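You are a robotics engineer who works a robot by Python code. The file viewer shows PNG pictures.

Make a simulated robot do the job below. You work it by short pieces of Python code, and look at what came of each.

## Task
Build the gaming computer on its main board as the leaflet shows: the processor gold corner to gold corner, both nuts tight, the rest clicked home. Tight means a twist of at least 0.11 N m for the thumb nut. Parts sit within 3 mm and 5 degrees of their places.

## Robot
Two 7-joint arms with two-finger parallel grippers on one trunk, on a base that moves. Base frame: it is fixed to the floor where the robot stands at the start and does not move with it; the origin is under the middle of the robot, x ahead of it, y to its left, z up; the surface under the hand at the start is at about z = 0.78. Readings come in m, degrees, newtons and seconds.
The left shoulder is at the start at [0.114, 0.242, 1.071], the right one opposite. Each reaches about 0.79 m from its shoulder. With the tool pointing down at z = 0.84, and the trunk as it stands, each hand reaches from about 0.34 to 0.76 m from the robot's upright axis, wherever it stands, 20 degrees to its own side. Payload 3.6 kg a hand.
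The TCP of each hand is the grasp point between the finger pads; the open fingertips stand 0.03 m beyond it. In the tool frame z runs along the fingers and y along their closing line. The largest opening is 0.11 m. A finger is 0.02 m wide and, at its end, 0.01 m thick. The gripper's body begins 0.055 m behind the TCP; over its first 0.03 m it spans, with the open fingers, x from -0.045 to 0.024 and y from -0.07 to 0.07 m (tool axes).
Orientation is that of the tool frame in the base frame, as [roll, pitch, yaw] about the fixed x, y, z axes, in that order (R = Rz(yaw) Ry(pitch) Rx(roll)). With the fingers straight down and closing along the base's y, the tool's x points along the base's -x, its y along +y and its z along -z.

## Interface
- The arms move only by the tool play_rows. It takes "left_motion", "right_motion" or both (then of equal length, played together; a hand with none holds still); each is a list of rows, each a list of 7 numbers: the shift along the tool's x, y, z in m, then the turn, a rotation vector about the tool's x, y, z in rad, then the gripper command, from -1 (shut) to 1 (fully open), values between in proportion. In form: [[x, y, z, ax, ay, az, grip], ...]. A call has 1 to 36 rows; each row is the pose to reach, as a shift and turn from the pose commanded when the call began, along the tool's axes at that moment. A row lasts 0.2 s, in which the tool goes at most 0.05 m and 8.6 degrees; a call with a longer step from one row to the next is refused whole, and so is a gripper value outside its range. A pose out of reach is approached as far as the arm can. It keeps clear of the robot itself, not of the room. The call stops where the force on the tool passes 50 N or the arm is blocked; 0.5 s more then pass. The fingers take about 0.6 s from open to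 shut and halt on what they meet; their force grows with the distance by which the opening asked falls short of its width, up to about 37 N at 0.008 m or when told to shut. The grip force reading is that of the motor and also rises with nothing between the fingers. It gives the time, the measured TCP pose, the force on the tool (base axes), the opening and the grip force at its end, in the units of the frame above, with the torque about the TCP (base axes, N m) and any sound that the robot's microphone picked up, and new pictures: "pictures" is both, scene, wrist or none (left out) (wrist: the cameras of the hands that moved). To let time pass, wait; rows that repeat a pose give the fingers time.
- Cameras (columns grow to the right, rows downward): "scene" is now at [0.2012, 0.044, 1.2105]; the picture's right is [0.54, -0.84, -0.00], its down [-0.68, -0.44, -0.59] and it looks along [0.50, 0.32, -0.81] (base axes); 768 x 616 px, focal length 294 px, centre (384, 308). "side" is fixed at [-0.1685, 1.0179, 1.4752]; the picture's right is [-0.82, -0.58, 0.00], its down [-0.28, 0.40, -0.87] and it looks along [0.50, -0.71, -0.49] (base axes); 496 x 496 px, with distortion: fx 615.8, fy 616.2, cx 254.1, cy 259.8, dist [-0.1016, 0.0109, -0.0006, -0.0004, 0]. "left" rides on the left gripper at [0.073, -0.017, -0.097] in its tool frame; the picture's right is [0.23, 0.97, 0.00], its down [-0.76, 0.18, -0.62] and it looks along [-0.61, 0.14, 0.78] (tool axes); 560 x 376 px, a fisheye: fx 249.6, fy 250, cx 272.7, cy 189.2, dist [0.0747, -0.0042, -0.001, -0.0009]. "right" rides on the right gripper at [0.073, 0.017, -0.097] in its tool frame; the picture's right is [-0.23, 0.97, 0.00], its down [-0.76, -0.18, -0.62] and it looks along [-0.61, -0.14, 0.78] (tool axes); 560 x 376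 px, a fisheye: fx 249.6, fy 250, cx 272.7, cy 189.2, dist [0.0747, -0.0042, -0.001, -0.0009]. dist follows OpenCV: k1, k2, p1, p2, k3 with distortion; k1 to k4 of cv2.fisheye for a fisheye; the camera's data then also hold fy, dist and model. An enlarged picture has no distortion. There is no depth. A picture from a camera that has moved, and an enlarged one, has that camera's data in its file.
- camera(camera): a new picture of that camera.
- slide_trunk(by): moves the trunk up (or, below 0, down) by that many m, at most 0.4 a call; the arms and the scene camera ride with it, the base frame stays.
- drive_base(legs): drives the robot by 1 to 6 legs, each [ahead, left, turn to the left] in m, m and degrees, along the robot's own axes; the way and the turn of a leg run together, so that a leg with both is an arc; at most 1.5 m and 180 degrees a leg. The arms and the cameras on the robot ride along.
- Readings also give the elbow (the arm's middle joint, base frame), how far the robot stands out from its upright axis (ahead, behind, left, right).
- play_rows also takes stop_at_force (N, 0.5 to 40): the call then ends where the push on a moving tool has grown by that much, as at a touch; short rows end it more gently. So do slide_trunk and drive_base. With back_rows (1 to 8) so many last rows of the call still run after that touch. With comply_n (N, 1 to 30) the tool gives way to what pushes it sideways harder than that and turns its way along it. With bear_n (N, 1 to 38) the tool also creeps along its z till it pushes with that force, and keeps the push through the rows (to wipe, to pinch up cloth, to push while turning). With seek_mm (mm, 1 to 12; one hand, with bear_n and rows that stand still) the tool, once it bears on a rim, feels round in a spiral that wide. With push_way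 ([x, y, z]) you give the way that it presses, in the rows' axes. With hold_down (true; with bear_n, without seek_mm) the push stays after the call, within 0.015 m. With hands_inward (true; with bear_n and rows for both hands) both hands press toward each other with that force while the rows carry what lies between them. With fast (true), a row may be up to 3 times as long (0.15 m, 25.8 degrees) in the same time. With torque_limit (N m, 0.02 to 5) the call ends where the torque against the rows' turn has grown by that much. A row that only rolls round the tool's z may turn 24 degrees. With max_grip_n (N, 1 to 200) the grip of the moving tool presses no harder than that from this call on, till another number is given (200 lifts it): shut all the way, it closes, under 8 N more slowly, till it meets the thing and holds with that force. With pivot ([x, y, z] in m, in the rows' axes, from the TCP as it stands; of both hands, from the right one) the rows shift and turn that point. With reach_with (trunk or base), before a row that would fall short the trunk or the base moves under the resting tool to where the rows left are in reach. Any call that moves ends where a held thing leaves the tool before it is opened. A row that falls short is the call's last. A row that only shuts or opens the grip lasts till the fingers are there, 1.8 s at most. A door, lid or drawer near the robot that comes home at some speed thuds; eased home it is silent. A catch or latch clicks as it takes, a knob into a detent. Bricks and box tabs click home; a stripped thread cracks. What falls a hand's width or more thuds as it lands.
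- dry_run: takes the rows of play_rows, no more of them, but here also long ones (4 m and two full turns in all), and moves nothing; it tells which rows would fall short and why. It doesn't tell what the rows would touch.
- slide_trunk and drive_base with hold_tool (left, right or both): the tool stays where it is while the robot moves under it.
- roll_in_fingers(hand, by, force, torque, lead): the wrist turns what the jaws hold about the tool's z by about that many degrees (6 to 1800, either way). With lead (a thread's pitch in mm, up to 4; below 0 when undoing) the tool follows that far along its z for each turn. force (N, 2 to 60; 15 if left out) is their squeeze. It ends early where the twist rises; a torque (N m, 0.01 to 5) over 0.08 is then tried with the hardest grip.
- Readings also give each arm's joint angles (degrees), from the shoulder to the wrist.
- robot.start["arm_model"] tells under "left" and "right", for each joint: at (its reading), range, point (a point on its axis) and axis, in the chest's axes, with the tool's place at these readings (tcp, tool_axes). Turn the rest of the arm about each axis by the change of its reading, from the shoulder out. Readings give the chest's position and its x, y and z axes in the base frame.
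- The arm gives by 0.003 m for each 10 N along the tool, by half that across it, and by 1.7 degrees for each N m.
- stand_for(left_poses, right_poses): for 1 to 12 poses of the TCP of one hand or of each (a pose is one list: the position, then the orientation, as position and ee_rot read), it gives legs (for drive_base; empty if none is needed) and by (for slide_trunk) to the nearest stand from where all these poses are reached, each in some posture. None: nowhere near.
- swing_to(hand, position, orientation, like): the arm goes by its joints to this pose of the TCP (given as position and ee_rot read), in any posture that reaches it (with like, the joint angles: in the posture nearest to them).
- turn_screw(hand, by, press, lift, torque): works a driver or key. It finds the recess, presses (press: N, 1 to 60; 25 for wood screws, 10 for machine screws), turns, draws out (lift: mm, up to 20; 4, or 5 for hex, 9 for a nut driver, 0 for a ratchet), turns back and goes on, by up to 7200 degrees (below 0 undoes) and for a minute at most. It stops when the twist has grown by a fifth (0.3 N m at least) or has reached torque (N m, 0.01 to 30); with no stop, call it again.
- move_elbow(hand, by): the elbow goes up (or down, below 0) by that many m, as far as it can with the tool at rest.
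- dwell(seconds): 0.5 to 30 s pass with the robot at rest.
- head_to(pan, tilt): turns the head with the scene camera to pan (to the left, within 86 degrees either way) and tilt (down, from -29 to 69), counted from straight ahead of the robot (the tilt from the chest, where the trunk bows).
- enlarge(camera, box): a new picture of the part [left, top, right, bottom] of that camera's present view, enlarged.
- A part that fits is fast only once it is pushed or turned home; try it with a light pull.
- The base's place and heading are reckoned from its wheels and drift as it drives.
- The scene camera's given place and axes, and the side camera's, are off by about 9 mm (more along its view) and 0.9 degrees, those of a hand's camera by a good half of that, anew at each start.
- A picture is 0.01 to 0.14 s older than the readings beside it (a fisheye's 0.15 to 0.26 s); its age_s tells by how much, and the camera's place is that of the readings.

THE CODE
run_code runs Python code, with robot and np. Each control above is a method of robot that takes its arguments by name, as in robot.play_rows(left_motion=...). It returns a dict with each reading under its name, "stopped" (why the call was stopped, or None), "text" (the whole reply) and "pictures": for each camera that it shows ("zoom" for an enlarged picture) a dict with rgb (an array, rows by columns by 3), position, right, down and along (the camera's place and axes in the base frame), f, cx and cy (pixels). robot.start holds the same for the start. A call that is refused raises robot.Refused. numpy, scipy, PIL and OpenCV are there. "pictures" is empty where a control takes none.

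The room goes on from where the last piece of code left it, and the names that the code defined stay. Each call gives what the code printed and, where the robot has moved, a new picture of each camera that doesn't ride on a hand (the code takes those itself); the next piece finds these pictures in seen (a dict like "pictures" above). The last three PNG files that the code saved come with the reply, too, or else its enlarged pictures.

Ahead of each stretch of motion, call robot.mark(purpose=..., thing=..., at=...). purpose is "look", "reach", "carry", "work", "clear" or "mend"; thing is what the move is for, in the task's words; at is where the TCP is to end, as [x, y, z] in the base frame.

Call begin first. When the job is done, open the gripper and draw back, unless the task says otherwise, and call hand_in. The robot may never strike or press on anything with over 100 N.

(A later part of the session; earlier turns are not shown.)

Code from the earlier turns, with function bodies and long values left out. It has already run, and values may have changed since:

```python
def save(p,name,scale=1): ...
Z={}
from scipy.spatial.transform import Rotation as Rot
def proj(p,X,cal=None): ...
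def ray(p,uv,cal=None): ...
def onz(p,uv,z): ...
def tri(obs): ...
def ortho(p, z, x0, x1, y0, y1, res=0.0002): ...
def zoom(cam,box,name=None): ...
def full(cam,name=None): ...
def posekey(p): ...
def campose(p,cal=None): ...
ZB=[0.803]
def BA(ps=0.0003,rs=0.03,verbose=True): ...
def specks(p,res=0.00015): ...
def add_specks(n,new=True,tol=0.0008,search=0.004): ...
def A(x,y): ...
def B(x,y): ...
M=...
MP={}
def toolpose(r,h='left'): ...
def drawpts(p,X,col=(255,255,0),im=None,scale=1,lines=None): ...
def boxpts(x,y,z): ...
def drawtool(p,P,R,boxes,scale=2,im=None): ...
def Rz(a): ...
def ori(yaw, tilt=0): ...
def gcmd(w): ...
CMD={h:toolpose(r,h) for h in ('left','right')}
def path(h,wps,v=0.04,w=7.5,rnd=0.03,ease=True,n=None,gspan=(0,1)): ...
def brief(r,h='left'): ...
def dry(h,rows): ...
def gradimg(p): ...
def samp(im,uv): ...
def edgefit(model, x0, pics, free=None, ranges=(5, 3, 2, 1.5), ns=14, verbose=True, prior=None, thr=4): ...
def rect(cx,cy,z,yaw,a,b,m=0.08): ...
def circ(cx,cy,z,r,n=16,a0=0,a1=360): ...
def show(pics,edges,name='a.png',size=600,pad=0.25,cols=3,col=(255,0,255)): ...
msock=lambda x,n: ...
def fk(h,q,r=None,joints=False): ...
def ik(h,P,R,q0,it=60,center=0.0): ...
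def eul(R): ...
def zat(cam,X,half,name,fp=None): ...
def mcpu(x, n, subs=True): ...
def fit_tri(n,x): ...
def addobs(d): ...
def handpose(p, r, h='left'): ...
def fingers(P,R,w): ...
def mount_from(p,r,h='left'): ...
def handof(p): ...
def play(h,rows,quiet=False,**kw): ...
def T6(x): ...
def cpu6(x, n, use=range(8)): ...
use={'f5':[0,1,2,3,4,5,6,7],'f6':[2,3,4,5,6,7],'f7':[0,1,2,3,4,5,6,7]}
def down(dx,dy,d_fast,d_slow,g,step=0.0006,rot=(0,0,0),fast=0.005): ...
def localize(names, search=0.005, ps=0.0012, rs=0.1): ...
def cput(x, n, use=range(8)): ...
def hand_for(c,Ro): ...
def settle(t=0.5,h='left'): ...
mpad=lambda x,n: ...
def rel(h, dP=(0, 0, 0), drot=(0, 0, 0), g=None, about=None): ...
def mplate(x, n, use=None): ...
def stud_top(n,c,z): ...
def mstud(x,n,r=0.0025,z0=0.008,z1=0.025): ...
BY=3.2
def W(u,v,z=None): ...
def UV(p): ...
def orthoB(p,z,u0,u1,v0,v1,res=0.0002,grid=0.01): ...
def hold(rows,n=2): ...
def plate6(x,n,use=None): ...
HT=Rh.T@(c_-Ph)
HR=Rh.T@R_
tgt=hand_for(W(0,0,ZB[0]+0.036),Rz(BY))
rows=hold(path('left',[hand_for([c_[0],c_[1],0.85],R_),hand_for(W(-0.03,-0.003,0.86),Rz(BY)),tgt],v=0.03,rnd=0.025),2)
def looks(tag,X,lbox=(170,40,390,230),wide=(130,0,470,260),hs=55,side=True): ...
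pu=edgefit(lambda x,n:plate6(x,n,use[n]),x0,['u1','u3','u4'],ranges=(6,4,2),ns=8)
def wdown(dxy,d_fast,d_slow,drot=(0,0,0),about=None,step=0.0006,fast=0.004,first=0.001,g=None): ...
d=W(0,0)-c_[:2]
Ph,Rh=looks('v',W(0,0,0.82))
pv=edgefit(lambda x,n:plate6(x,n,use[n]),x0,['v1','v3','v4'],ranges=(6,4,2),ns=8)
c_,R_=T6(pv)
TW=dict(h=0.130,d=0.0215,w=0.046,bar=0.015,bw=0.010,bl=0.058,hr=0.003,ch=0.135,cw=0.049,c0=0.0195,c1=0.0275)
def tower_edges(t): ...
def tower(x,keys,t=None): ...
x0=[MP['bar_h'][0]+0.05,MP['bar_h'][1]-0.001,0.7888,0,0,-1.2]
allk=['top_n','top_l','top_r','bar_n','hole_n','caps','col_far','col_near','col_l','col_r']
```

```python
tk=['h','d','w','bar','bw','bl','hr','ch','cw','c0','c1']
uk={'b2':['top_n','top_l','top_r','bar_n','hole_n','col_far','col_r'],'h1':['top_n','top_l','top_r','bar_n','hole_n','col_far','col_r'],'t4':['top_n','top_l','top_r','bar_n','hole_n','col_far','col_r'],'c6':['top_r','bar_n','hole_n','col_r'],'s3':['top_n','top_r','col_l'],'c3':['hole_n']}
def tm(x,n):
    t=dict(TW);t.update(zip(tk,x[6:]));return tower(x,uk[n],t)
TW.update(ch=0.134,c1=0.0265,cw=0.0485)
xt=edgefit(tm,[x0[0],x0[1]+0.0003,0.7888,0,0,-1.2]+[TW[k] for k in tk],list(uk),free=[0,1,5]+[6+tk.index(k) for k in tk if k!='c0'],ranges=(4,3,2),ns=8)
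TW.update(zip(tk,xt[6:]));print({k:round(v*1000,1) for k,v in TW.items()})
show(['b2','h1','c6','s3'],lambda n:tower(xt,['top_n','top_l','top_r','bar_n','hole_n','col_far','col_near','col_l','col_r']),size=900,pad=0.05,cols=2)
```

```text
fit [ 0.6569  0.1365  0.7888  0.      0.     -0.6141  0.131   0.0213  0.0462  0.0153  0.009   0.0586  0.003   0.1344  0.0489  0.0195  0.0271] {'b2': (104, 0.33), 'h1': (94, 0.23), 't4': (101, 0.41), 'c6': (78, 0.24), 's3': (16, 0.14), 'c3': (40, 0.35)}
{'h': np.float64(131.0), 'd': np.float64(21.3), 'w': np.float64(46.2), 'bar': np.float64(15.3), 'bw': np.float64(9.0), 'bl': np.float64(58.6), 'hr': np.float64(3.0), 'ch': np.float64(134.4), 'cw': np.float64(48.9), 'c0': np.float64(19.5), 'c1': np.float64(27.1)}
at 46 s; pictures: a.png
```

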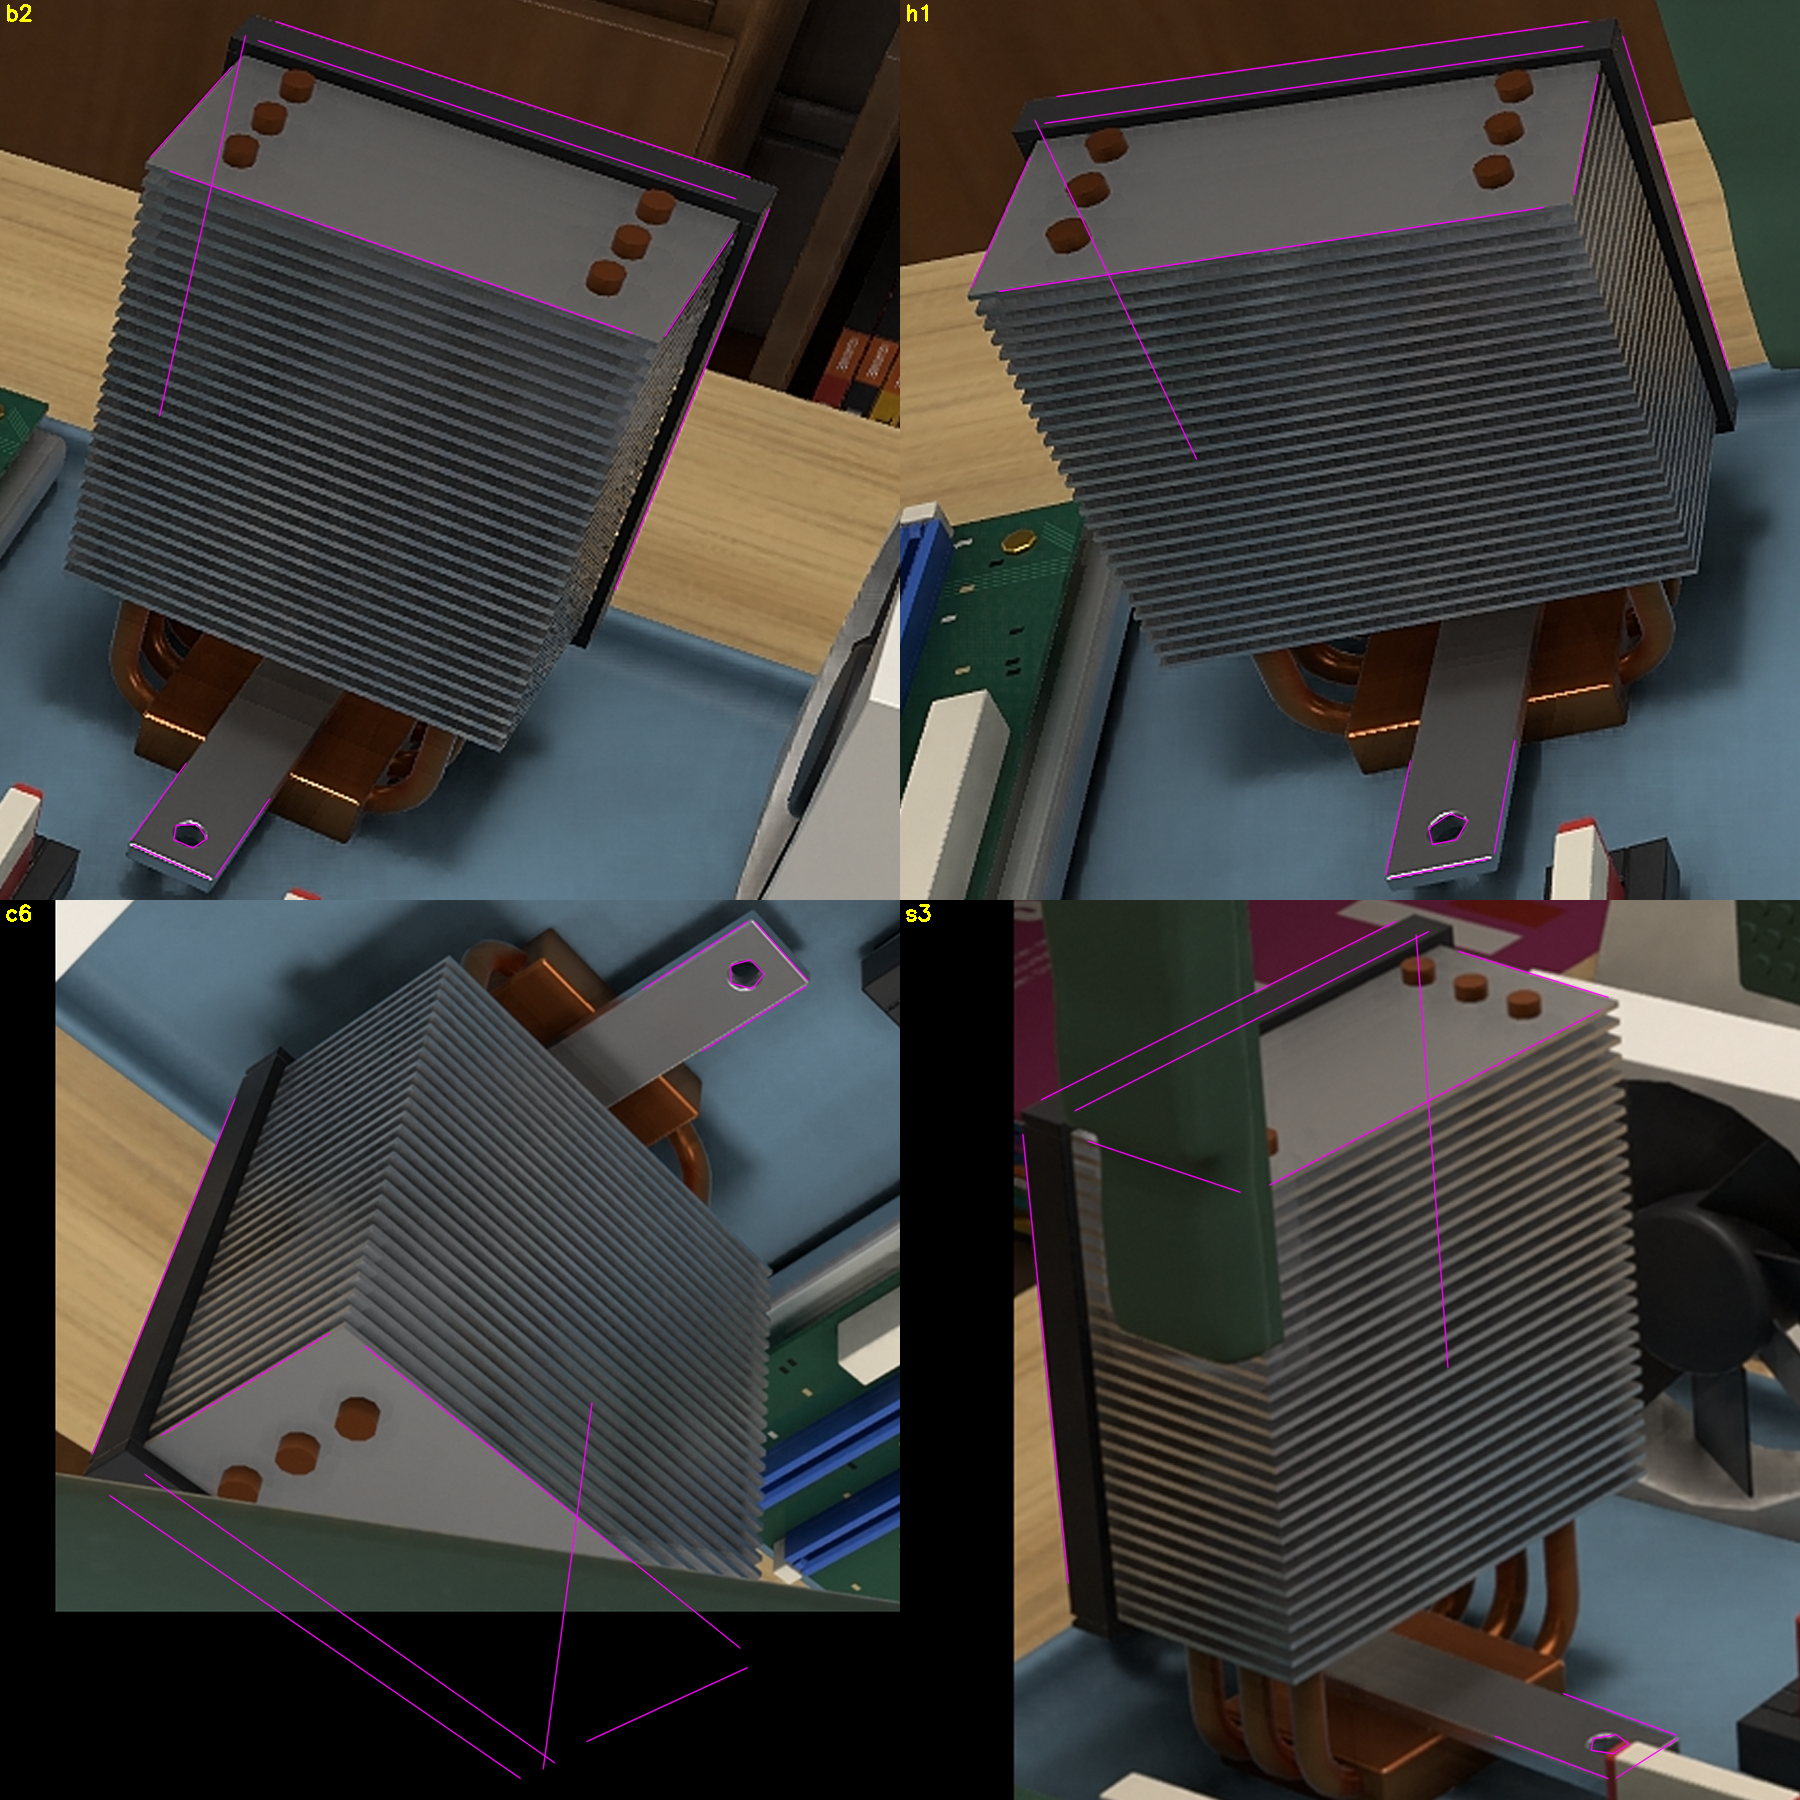

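```python
CMD['left']=(Ph-[0,0,0.0009],Rh)
P=CMD['left'][0]
robot.mark(purpose='clear',thing='red plate',at=[P[0],P[1],0.90])
r=play('left',[rel('left',(0,0,0),g=gcmd(0.060)),rel('left',(0,0,0.001),g=gcmd(0.060))],max_grip_n=200)
Rt=ori(xt[5]);Pg=np.array([xt[0]+0.0005,xt[1],0.90])
robot.mark(purpose='reach',thing='cooler',at=Pg.tolist())
rows=hold(path('left',[((P[0],P[1],0.91),None,gcmd(0.066)),((0.635,0.25,0.985),ori(-45),1.0),((Pg[0],Pg[1],0.985),Rt),(Pg,)],v=0.038,rnd=0.03),1)
dry('left',rows);r=play('left',rows)
p=full('left','W0');save(p,'b.png',2)
zoom('left',[130,0,470,260],'w1');zat('scene',[xt[0],xt[1],0.87],75,'w3');zat('scene',W(0,0,0.82),50,'w5');zat('side',W(0,0,0.82),45,'w6')
localize(['w5']);localize(['w6'])
try: localize(['w1'])
except Exception as e: print(e)
Ph,Rh=handof(Z['w1']);print((Ph-CMD['left'][0])*1000)
show(['w1','w3','w5'],lambda n:(tower(xt,['top_n','top_l','top_r','bar_n','hole_n'])+fingers(Ph,Rh,0.11)) if n!='w5' else plate6(pv,n,[0,1,2,3]),size=660,pad=0.1)
```

```text
t 46.8 stop: None | pos [0.6184, 0.3628, 0.8426] rot [179.9, 0.3, 93.6] F [-0.1, 1.0, 0.4] T [-0.01, 0.03, -0.01] w 0.0602 gf 0.1 q [94.2, 47.9, -78.7, 72.5, 117.8, -110.0, -26.9]
    left joints allow a turn about the tool's z of: [150.0, -210.0]
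    cmd [0.6175 0.363  0.843 ] meas-cmd mm [ 0.9 -0.2 -0.4] deg [-0.29  0.43 -0.07]
every row is in reach
t 50.8 stop: None | pos [0.6577, 0.1364, 0.899] rot [-179.7, -0.2, 179.6] F [0.8, 0.9, -0.2] T [-0.02, -0.03, -0.03] w 0.1097 gf 0.1 q [113.5, 16.3, -103.2, 58.2, 134.5, -102.3, 71.8]
    left joints allow a turn about the tool's z of: [260.0, -120.0]
    cmd [0.6574 0.1365 0.9   ] meas-cmd mm [ 0.3 -0.1 -1. ] deg [-0.3   0.2   0.21]
w5 66 matched 66 shift mm [ 0.04 -0.07]
localized ['w5'] [0.04 0.05 0.1 ] [0.006 0.002 0.003] rms 0.04
w6 39 matched 39 shift mm [-0.02  0.01]
localized ['w6'] [ 0.47 -0.2  -0.18] [0.003 0.002 0.024] rms 0.04
w1 29 matched 5 shift mm [-2.12  3.02]
localized ['w1'] [ 0.6   0.13 -3.5 ] [0.011 0.04  0.012] rms 0.09
[-1.4174 -0.9013  2.8183]
at 51 s; pictures: scene, side, b.png, a.png
```

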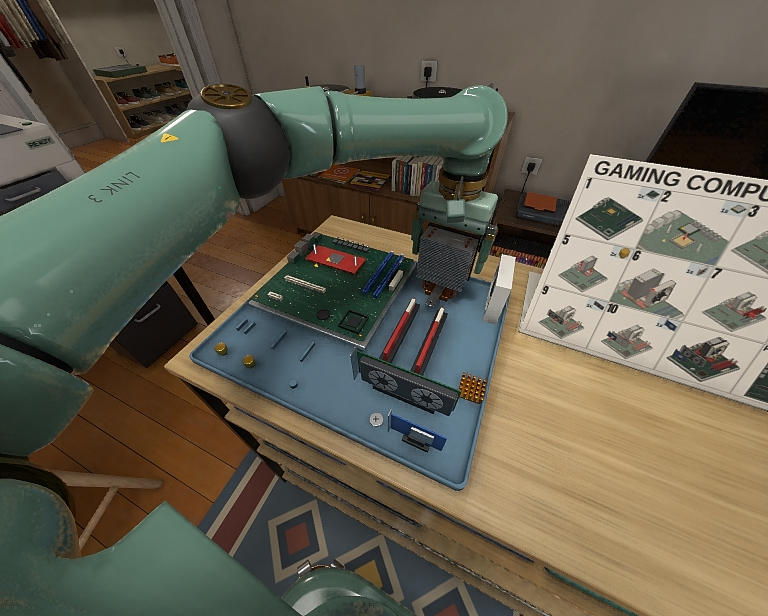

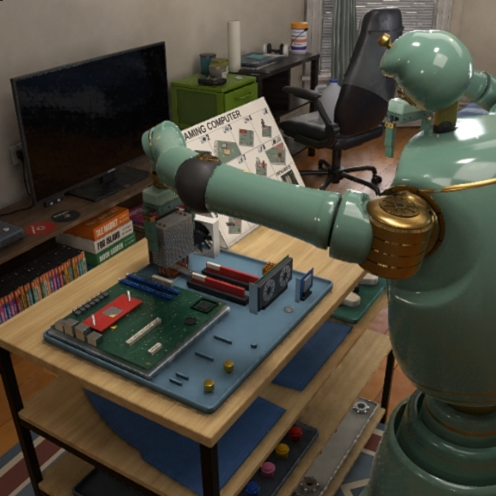

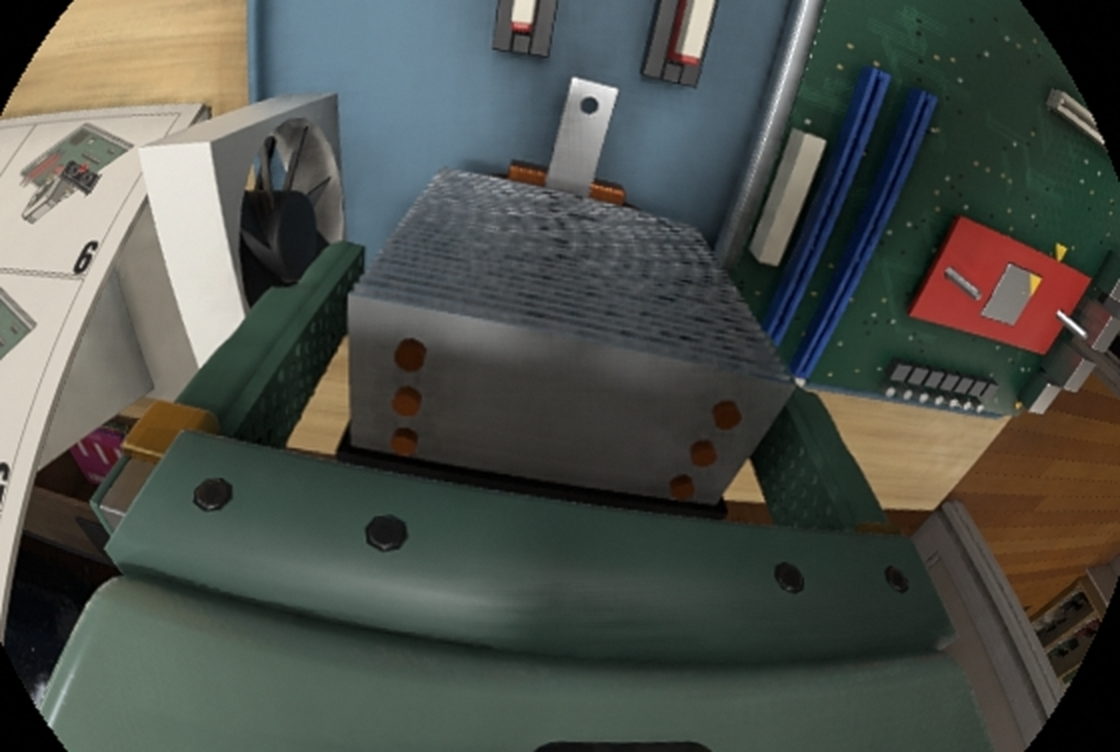

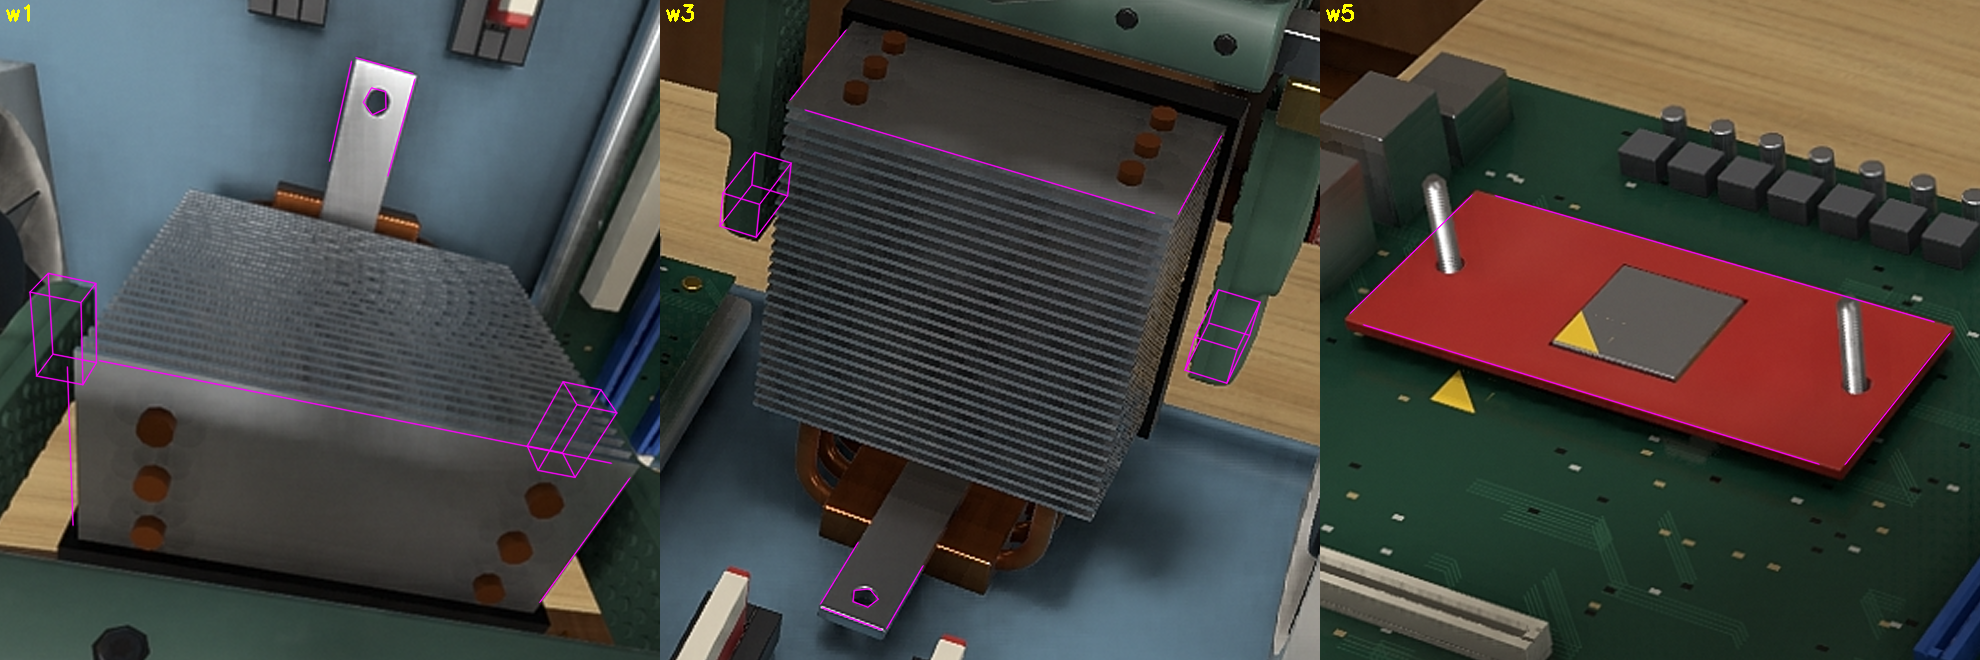

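```python
r=play('left',[rel('left',g=-1.0)],max_grip_n=32)
zoom('left',[150,20,420,265],'x1');zoom('left',[370,10,550,220],'x2');zat('scene',[xt[0],xt[1],0.87],75,'x3');zat('scene',W(-0.04,-0.04,0.82),55,'x5')
localize(['x2']);localize(['x5'])
uk.update({'x1':['top_n','top_l','top_r','bar_n','hole_n'],'x3':['top_n','top_l','top_r','bar_n','hole_n']})
xg=edgefit(lambda x,n:tower(x,uk[n]),xt[:6],['x1','x3'],ranges=(8,5,3,2),ns=8)
Ph,Rh=handof(Z['x1']);print('hand-cmd',(Ph-CMD['left'][0])*1000);c_,R_=T6(xg);HT=Rh.T@(c_-Ph);HR=Rh.T@R_;print('in hand',HT*1000,eul(HR))
show(['x1','x3'],lambda n:tower(xg,uk[n]),size=800,pad=0.1)
```

```text
t 51.9 stop: None | pos [0.6573, 0.1367, 0.8988] rot [-179.8, -0.2, 179.6] F [0.3, 0.5, 0.3] T [0.05, -0.03, -0.01] w 0.0921 gf 30.1 q [113.5, 16.4, -103.2, 58.4, 134.4, -102.3, 72.0]
    left joints allow a turn about the tool's z of: [260.0, -120.0] / left_mean force: [-0.08, 0.46, 0.0]
    cmd [0.6574 0.1365 0.9   ] meas-cmd mm [-0.1  0.2 -1.2] deg [-0.2   0.2   0.21]
x2 64 matched 61 shift mm [-1.58 -1.17]
localized ['x2'] [ 0.11 -1.26 -0.38] [ 0.182 -0.059 -0.007] rms 0.05
x5 78 matched 77 shift mm [ 0.11 -0.1 ]
localized ['x5'] [ 0.16  0.08 -0.11] [0.01 0.   0.  ] rms 0.04
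fit [ 0.6574  0.1354  0.7889 -0.089  -0.6196 -1.0969] {'x1': (87, 0.72), 'x3': (84, 0.48)}
hand-cmd [-1.1249 -1.1698 -0.8891]
in hand [ -1.7433   0.715  110.2281] [-179.75374677902326, 0.9384765231518034, -179.31539769278993]
at 52 s; pictures: scene, side, a.png
```

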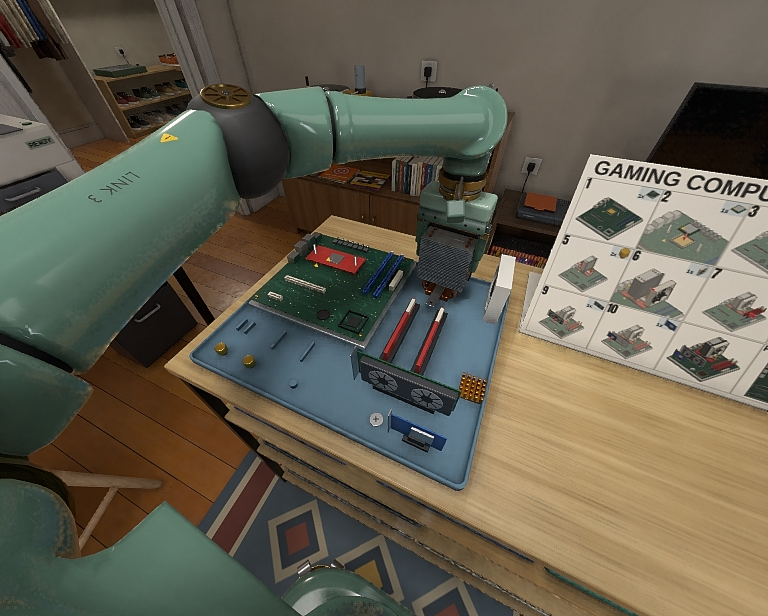

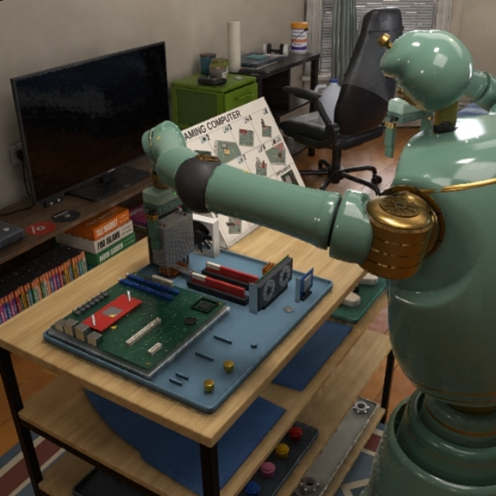

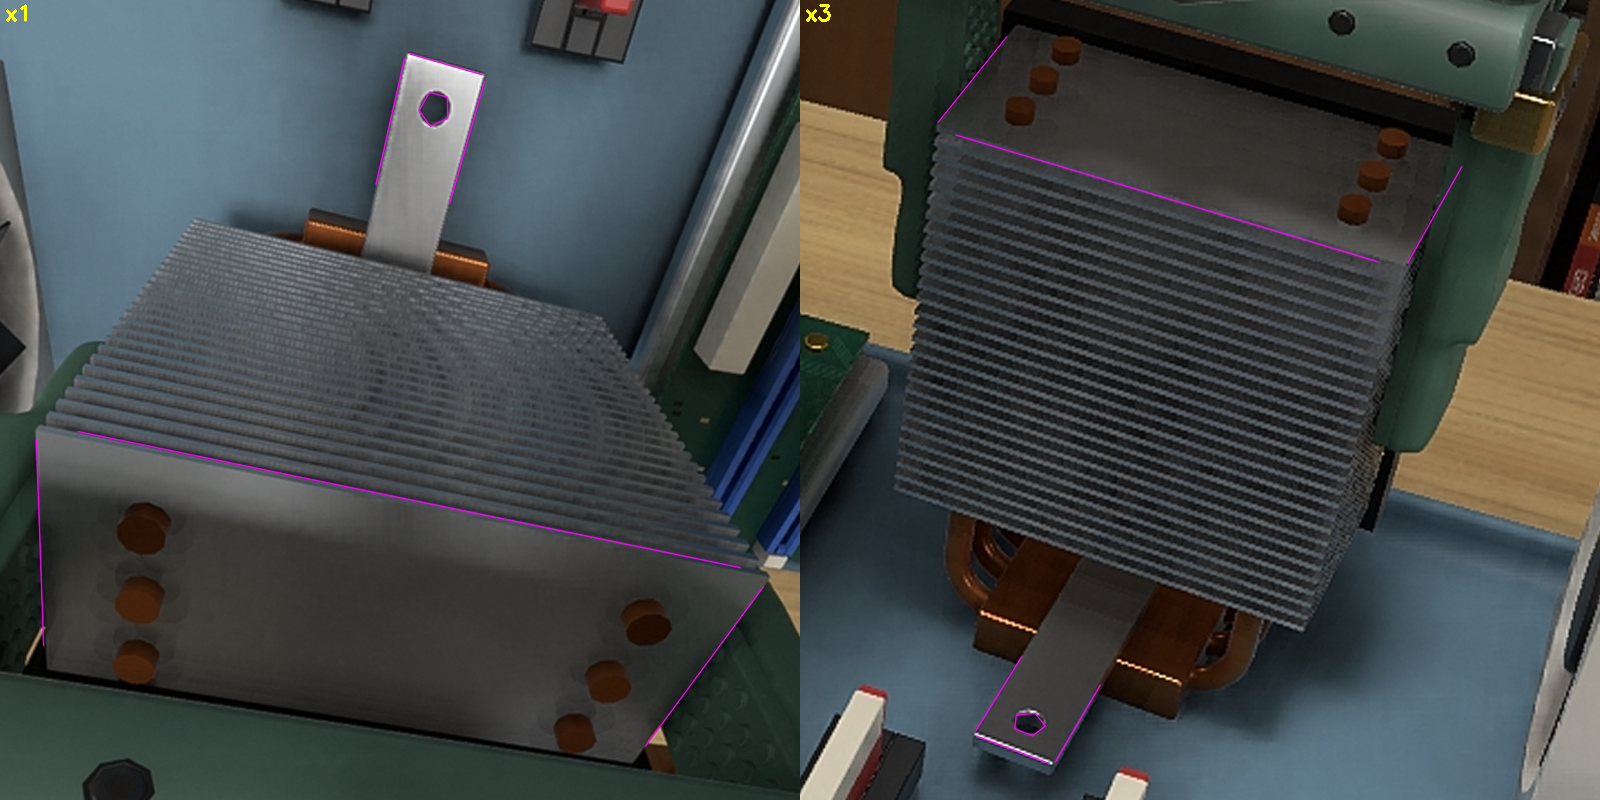

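```python
CMD['left']=(Ph,Rh)
R_=Rz(-0.7);c_=np.array([0.657,0.1356,0.7888]);HT=Rh.T@(c_-Ph);HR=Rh.T@R_
Ro=Rz(BY-90);tgt=hand_for(W(0,0,ZB[0]+0.0295+0.006),Ro)
robot.mark(purpose='carry',thing='cooler',at=hand_for(W(0,0,ZB[0]+0.008),Ro)[0].tolist())
rows=hold(path('left',[hand_for([c_[0],c_[1],0.868],R_),hand_for(W(0.0,-0.02,0.878),Ro),tgt],v=0.028,w=6.5,rnd=0.025),2)
dry('left',rows);r=play('left',rows)
Ph,Rh=looks('y',W(0,0,0.885),lbox=(240,10,350,120),hs=60)
zat('scene',W(0,-0.04,0.85),50,'y5');zat('side',W(0,0.04,0.85),42,'y6')
x0=list(Ph+Rh@HT)+eul(Rh@HR);print(np.array(x0),UV(x0)*1000)
studs=circ(*W(0,0.05),ZB[0]+0.0295,0.0015,8)+circ(*W(0,-0.05),ZB[0]+0.0295,0.0015,8)
show(['y1','y3','y4','y2','y5','y6'],lambda n:tower(x0,{'y1':['bar_n','hole_n'],'y6':['bar_n','hole_n'],'y5':['bar_f','hole_f']}.get(n,['top_n','top_l','top_r','bar_n','hole_n','bar_f','hole_f','col_far','col_l','col_r']))+({'y1':studs[:8],'y6':studs[:8],'y5':studs[8:]}.get(n,studs)),size=660,pad=0.3)
```

```text
every row is in reach
t 56.4 stop: None | pos [0.62, 0.3652, 0.957] rot [-179.7, -0.5, 93.6] F [-0.3, 0.7, -3.5] T [-0.02, -0.01, -0.02] w 0.0921 gf 29.0 q [107.2, 46.2, -78.8, 69.3, 132.8, -128.9, -17.2]
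    left joints allow a turn about the tool's z of: [170.0, -220.0] / left_mean force: [0.65, 0.13, -3.3]
    cmd [0.6181 0.3637 0.9579] meas-cmd mm [ 1.9  1.5 -0.9] deg [ 0.18 -0.02  0.12]
y1 3 matched 3 shift mm [ 1.52 -0.61]
y2 27 matched 25 shift mm [ 1.09 -0.16]
localized ['y1', 'y2'] [0.72 0.88 0.05] [-0.007 -0.007  0.218] rms 0.09
y3 43 matched 43 shift mm [ 0.06 -0.12]
localized ['y3'] [ 0.09  0.04 -0.04] [0.002 0.004 0.005] rms 0.05
y4 27 matched 27 shift mm [0.03 0.03]
localized ['y4'] [ 0.38 -0.17 -0.21] [0.004 0.004 0.02 ] rms 0.05
hand [0.621  0.365  0.9591] hand-cmd [2.87 1.23 1.21] [0.25 0.09 0.09]
[  0.6211   0.3647   0.8488  -0.0742   0.2559 -86.7084] [2.7903 1.56  ]
at 56 s; pictures: scene, side, a.png
```

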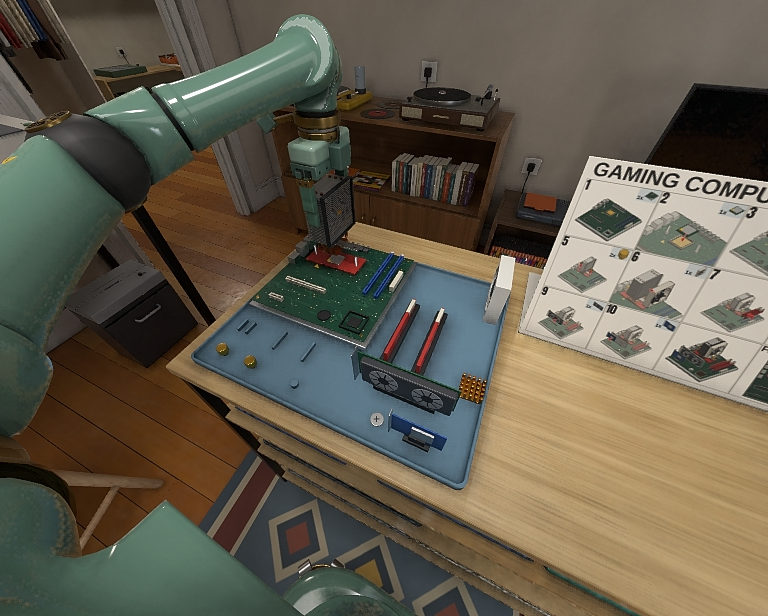

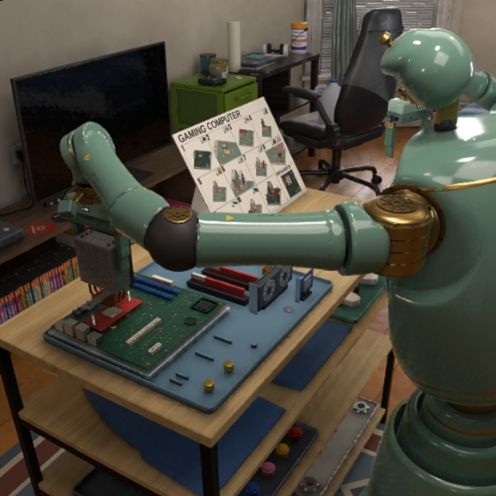

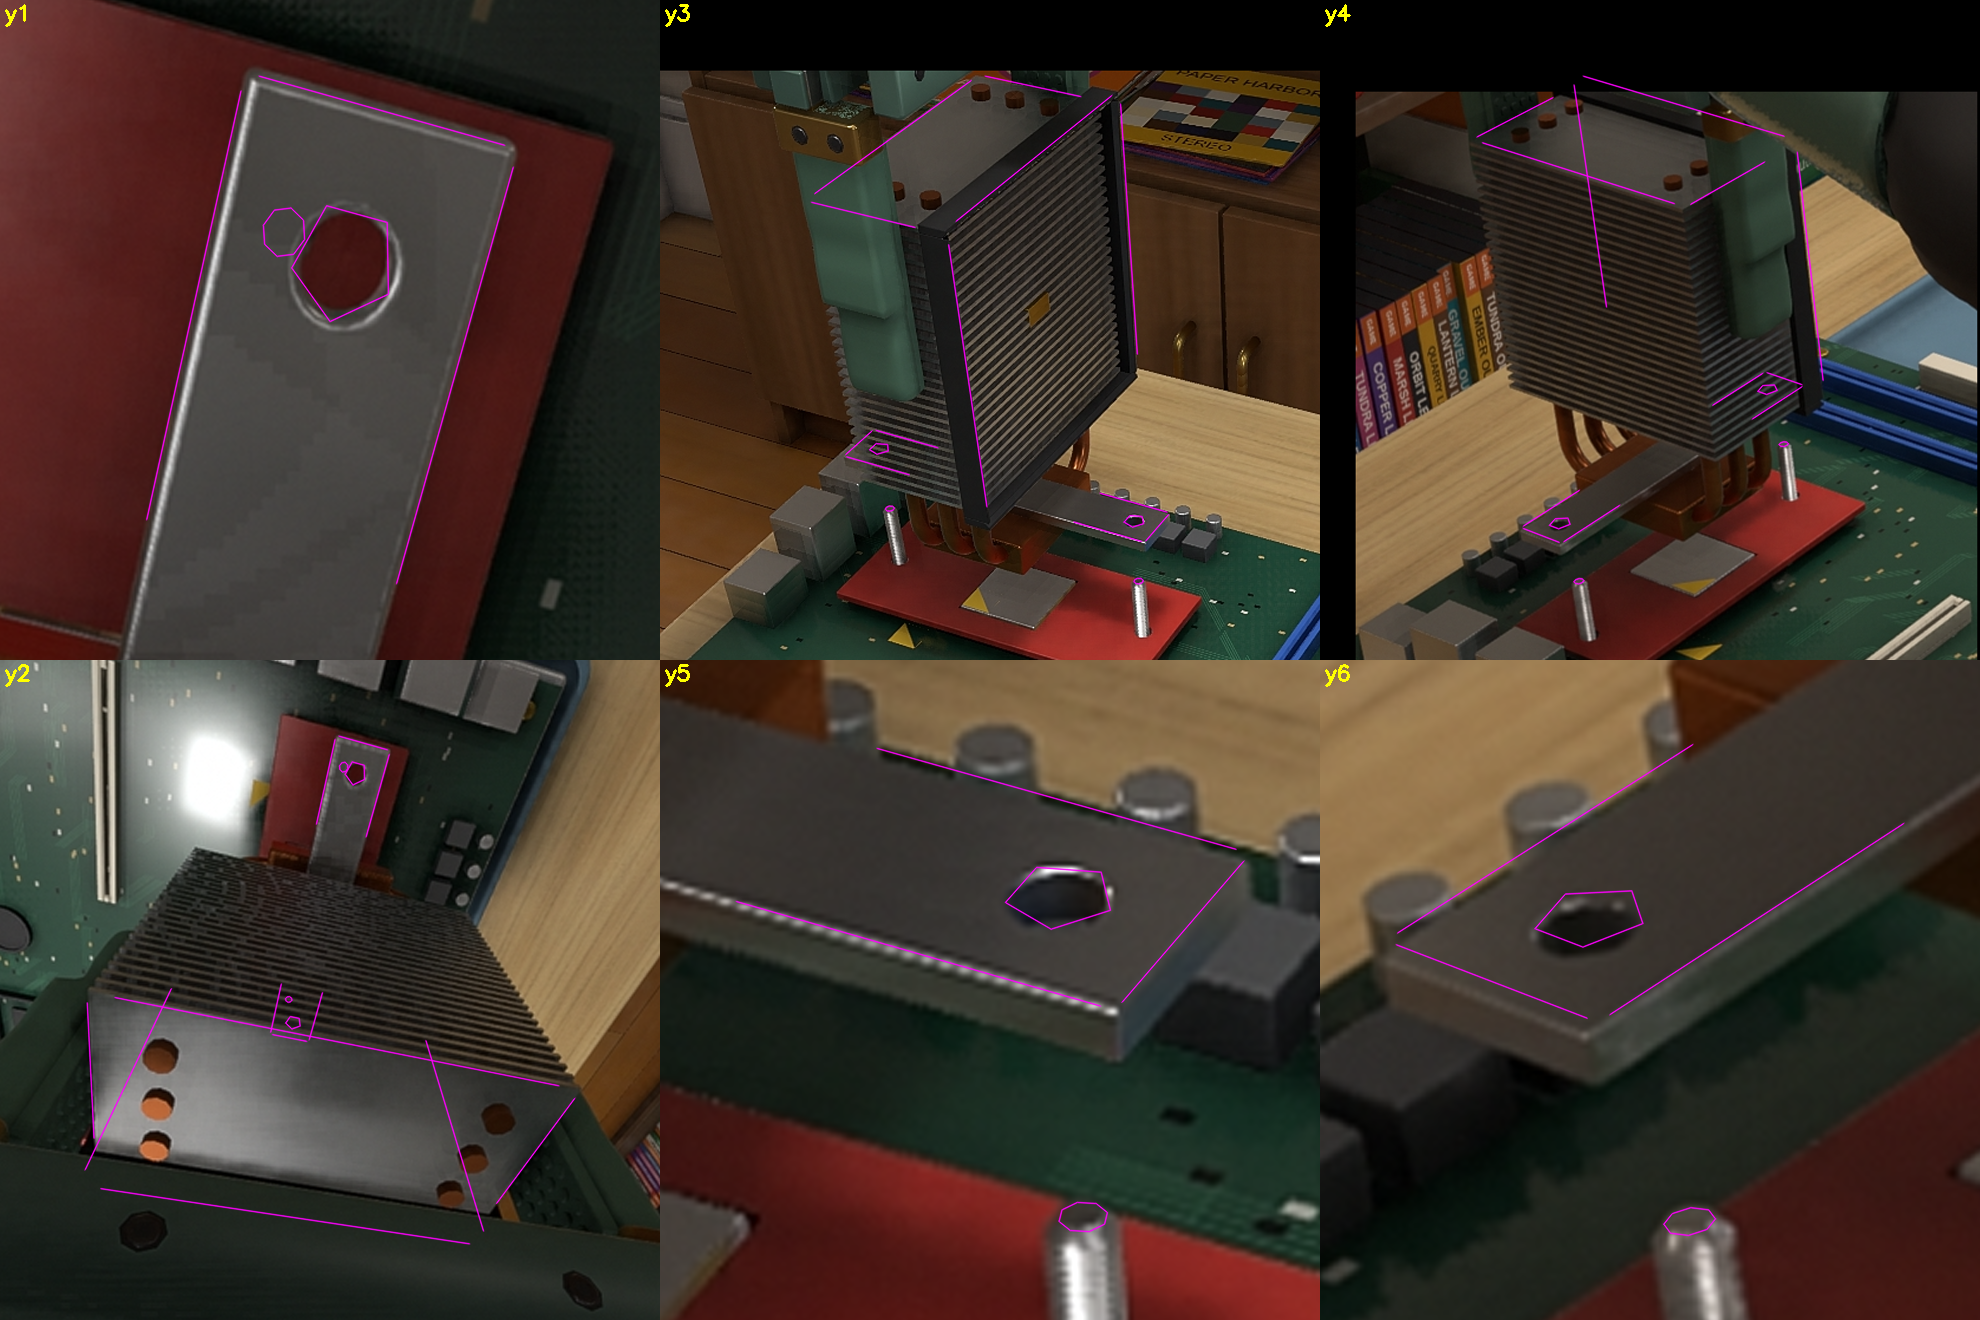

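```python
uk.update({'y1':['bar_n','hole_n'],'y6':['bar_n','hole_n'],'y5':['bar_f','hole_f'],'y3':['col_l','col_r','col_far'],'y4':['top_n'],'y2':['top_l','top_r']})
xy=edgefit(lambda x,n:tower(x,uk[n]),x0,['y1','y2','y3','y4','y5','y6'],ranges=(6,4,3,2),ns=8)
c_,R_=T6(xy);print('UV',UV(c_)*1000,'holes',[UV(c_+R_@np.array([s*.05,0,.012]))*1000 for s in(-1,1)])
CMD['left']=(Ph,Rh)
drot=np.degrees(Rot.from_matrix(Ro@R_.T).as_rotvec());print(drot)
d=W(0,0)-c_[:2];dz=c_[2]+0.0115-(ZB[0]+0.0295)-0.003
rows=[rel('left',(d[0]*k,d[1]*k,-dz*j),drot*k,about=c_) for k,j in((0.5,0.15),(0.9,0.45),(1,0.78),(1,0.95),(1,1),(1,1),(1,1))]
r=play('left',rows)
Ph,Rh=looks('z',W(0,0,0.875),lbox=(240,10,350,120),hs=60)
zat('scene',W(0,-0.04,0.84),50,'z5');zat('side',W(0,0.04,0.84),42,'z6')
for k in '123456': uk['z'+k]=uk['y'+k]
HT=handof(Z['y1'])[1].T@(c_-handof(Z['y1'])[0]);HR=handof(Z['y1'])[1].T@R_
xz=edgefit(lambda x,n:tower(x,uk[n]),list(Ph+Rh@HT)+eul(Rh@HR),['z1','z2','z3','z4','z5','z6'],ranges=(5,3,2),ns=8)
c_,R_=T6(xz);print('UV',UV(c_)*1000,'holes',[UV(c_+R_@np.array([s*.05,0,.012]))*1000 for s in(-1,1)])
show(['z1','z5','z6'],lambda n:tower(xz,uk[n])+({'z1':studs[:8],'z6':studs[:8],'z5':studs[8:]}[n]),size=660,pad=0.3)
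```

```text
fit [  0.6217   0.3644   0.8481   0.1758  -0.1685 -86.3221] {'y1': (52, 0.8), 'y2': (15, 0.62), 'y3': (21, 0.51), 'y4': (4, 0.09), 'y5': (47, 0.5), 'y6': (49, 0.72)}
UV [3.3374 1.2562] holes [array([ 2.8832, 51.2893]), array([  3.7173, -48.7068])]
[ 0.1577  0.1856 -0.4781]
t 57.9 stop: None | pos [0.6185, 0.3625, 0.9428] rot [-179.4, -0.5, 92.6] F [-0.9, 0.3, -3.1] T [0.01, -0.01, 0.0] w 0.092 gf 29.7 q [105.2, 46.8, -78.3, 71.2, 131.0, -127.0, -18.3]
    left joints allow a turn about the tool's z of: [170.0, -220.0] / left_mean force: [0.18, -0.04, -3.1]
    cmd [0.6181 0.3632 0.9441] meas-cmd mm [ 0.4 -0.7 -1.3] deg [-0.25  0.01 -0.49]
z1 4 matched 4 shift mm [0.2  0.31]
z2 25 matched 25 shift mm [-0.32  0.48]
localized ['z1', 'z2'] [-0.03  0.1  -0.8 ] [ 0.015 -0.027  0.114] rms 0.1
z3 49 matched 49 shift mm [-0.08 -0.1 ]
localized ['z3'] [-0.02  0.1  -0.06] [0.001 0.006 0.001] rms 0.05
z4 33 matched 33 shift mm [ 0.02 -0.03]
localized ['z4'] [ 0.43 -0.2  -0.19] [0.004 0.002 0.022] rms 0.05
hand [0.6182 0.3632 0.9442] hand-cmd [ 0.16 -0.    0.09] [-0.1  -0.1  -0.46]
fit [  0.6185   0.3624   0.8334  -0.0766  -0.0447 -87.9578] {'z1': (44, 0.61), 'z2': (16, 0.72), 'z3': (19, 1.26), 'z4': (4, 0.96), 'z5': (64, 0.27), 'z6': (61, 0.29)}
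UV [ 0.049 -0.576] holes [array([ 1.0755, 49.4229]), array([ -0.9451, -50.5567])]
at 58 s; pictures: scene, side, a.png
```

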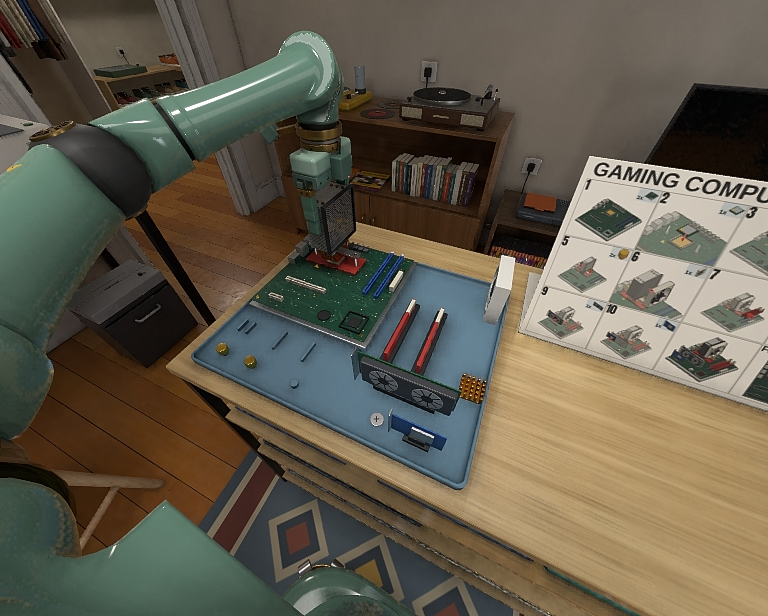

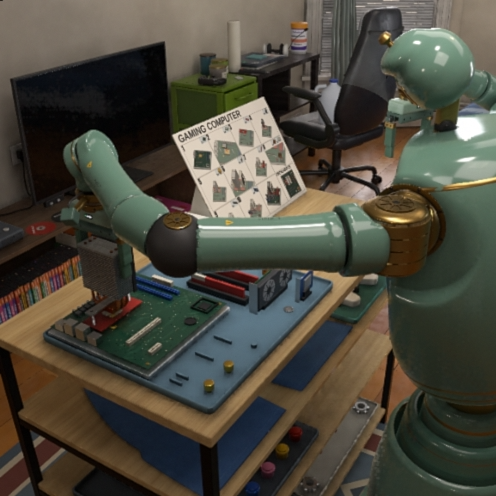

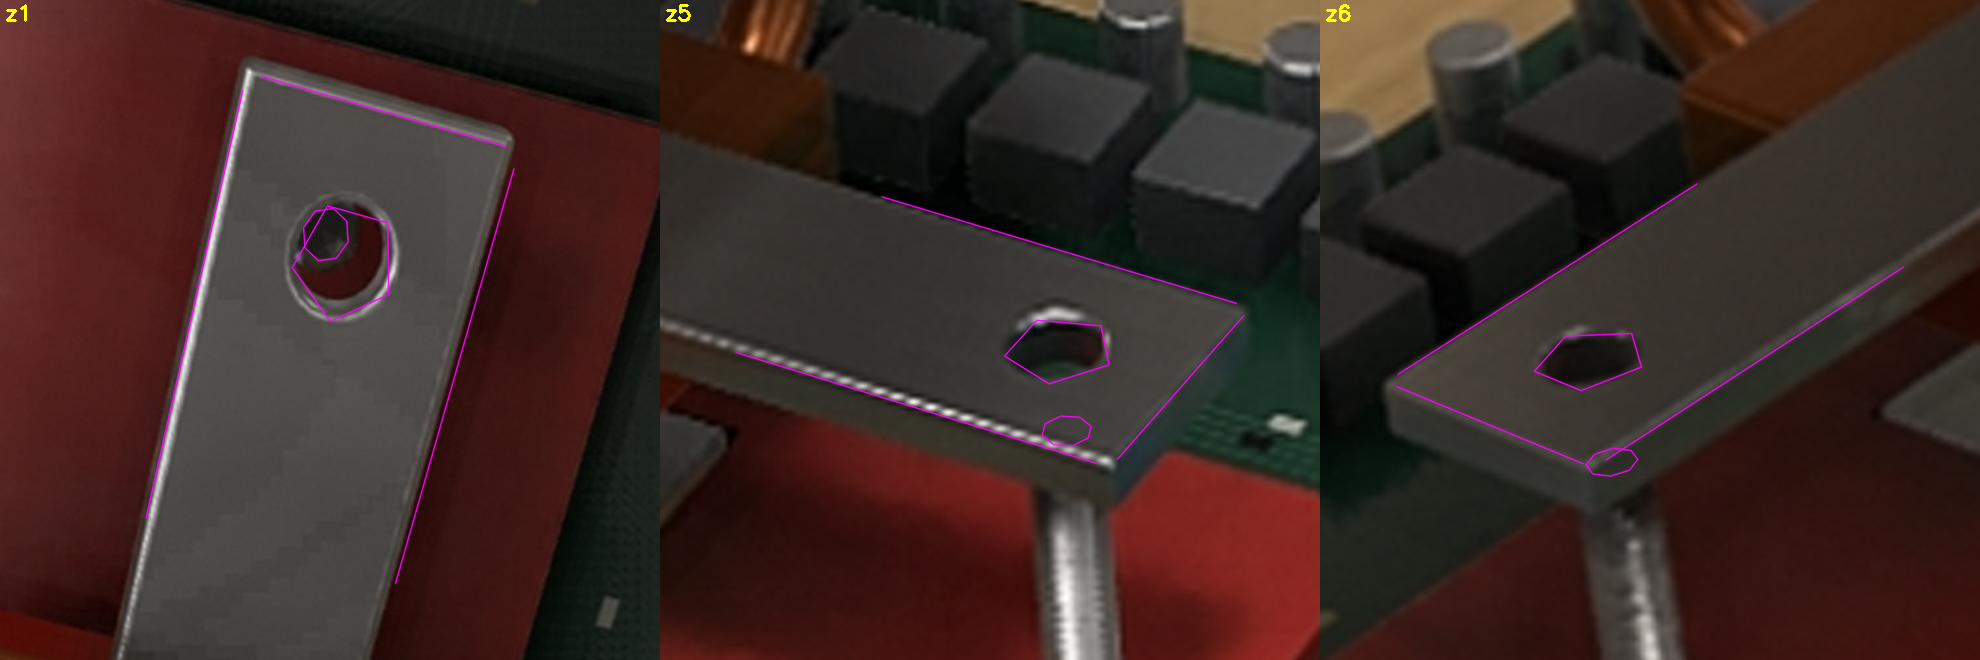

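```python
CMD['left']=(Ph,Rh)
print((c_[2]-(ZB[0]+0.008))*1000)
r=play('left',wdown((-0.0001,0.0002),0.011,0.007,(0,0,0.5),about=c_,step=0.0008,fast=0.0017,first=0.0005),stop_at_force=5.5)
Ph,Rh=looks('aa',W(0,0,0.87),lbox=(240,10,350,120),hs=60)
zat('scene',W(0,-0.04,0.83),50,'aa5');zat('side',W(0,0.04,0.83),42,'aa6')
x0=list(W(0,0,ZB[0]+0.008))+[0,0,BY-90]
show(['aa1','aa5','aa6'],lambda n:tower(x0,uk['z'+n[-1]]),size=660,pad=1.2)
```

```text
13.252450908138647
t 61.4 stop: stopped in row 15 (left hand): the force on the tool changed by as much as was asked; the commanded pose now lies on the row's line, as far along as the tool got | pos [0.6188, 0.3623, 0.9326] rot [-179.5, -0.6, 93.2] F [0.2, 0.0, -3.5] T [-0.02, 0.02, -0.03] w 0.092 gf 29.4 q [103.8, 46.9, -78.0, 71.3, 129.5, -125.6, -18.7]
    left joints allow a turn about the tool's z of: [170.0, -220.0] / stopped in row 15 (left hand): the force on the tool changed by as much as was asked; the commanded pose now lies on the row's line, as far along as the tool got
    cmd [0.6181 0.3634 0.9326] meas-cmd mm [ 0.7 -1.1  0. ] deg [-0.05  0.01  0.07]
aa1 4 matched 4 shift mm [0.48 1.61]
aa2 27 matched 25 shift mm [0.07 1.4 ]
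localized ['aa1', 'aa2'] [ 0.68 -0.68 -1.41] [ 0.028  0.031 -0.025] rms 0.1
aa3 50 matched 50 shift mm [-0.07 -0.15]
localized ['aa3'] [ 0.11  0.11 -0.03] [ 0.002 -0.001 -0.002] rms 0.04
aa4 34 matched 34 shift mm [-0.01 -0.04]
localized ['aa4'] [ 0.42 -0.08 -0.08] [0.009 0.003 0.026] rms 0.04
hand [0.6187 0.3636 0.9334] hand-cmd [0.57 0.19 0.76] [0.03 0.12 0.04]
at 61 s; pictures: scene, side, a.png
```

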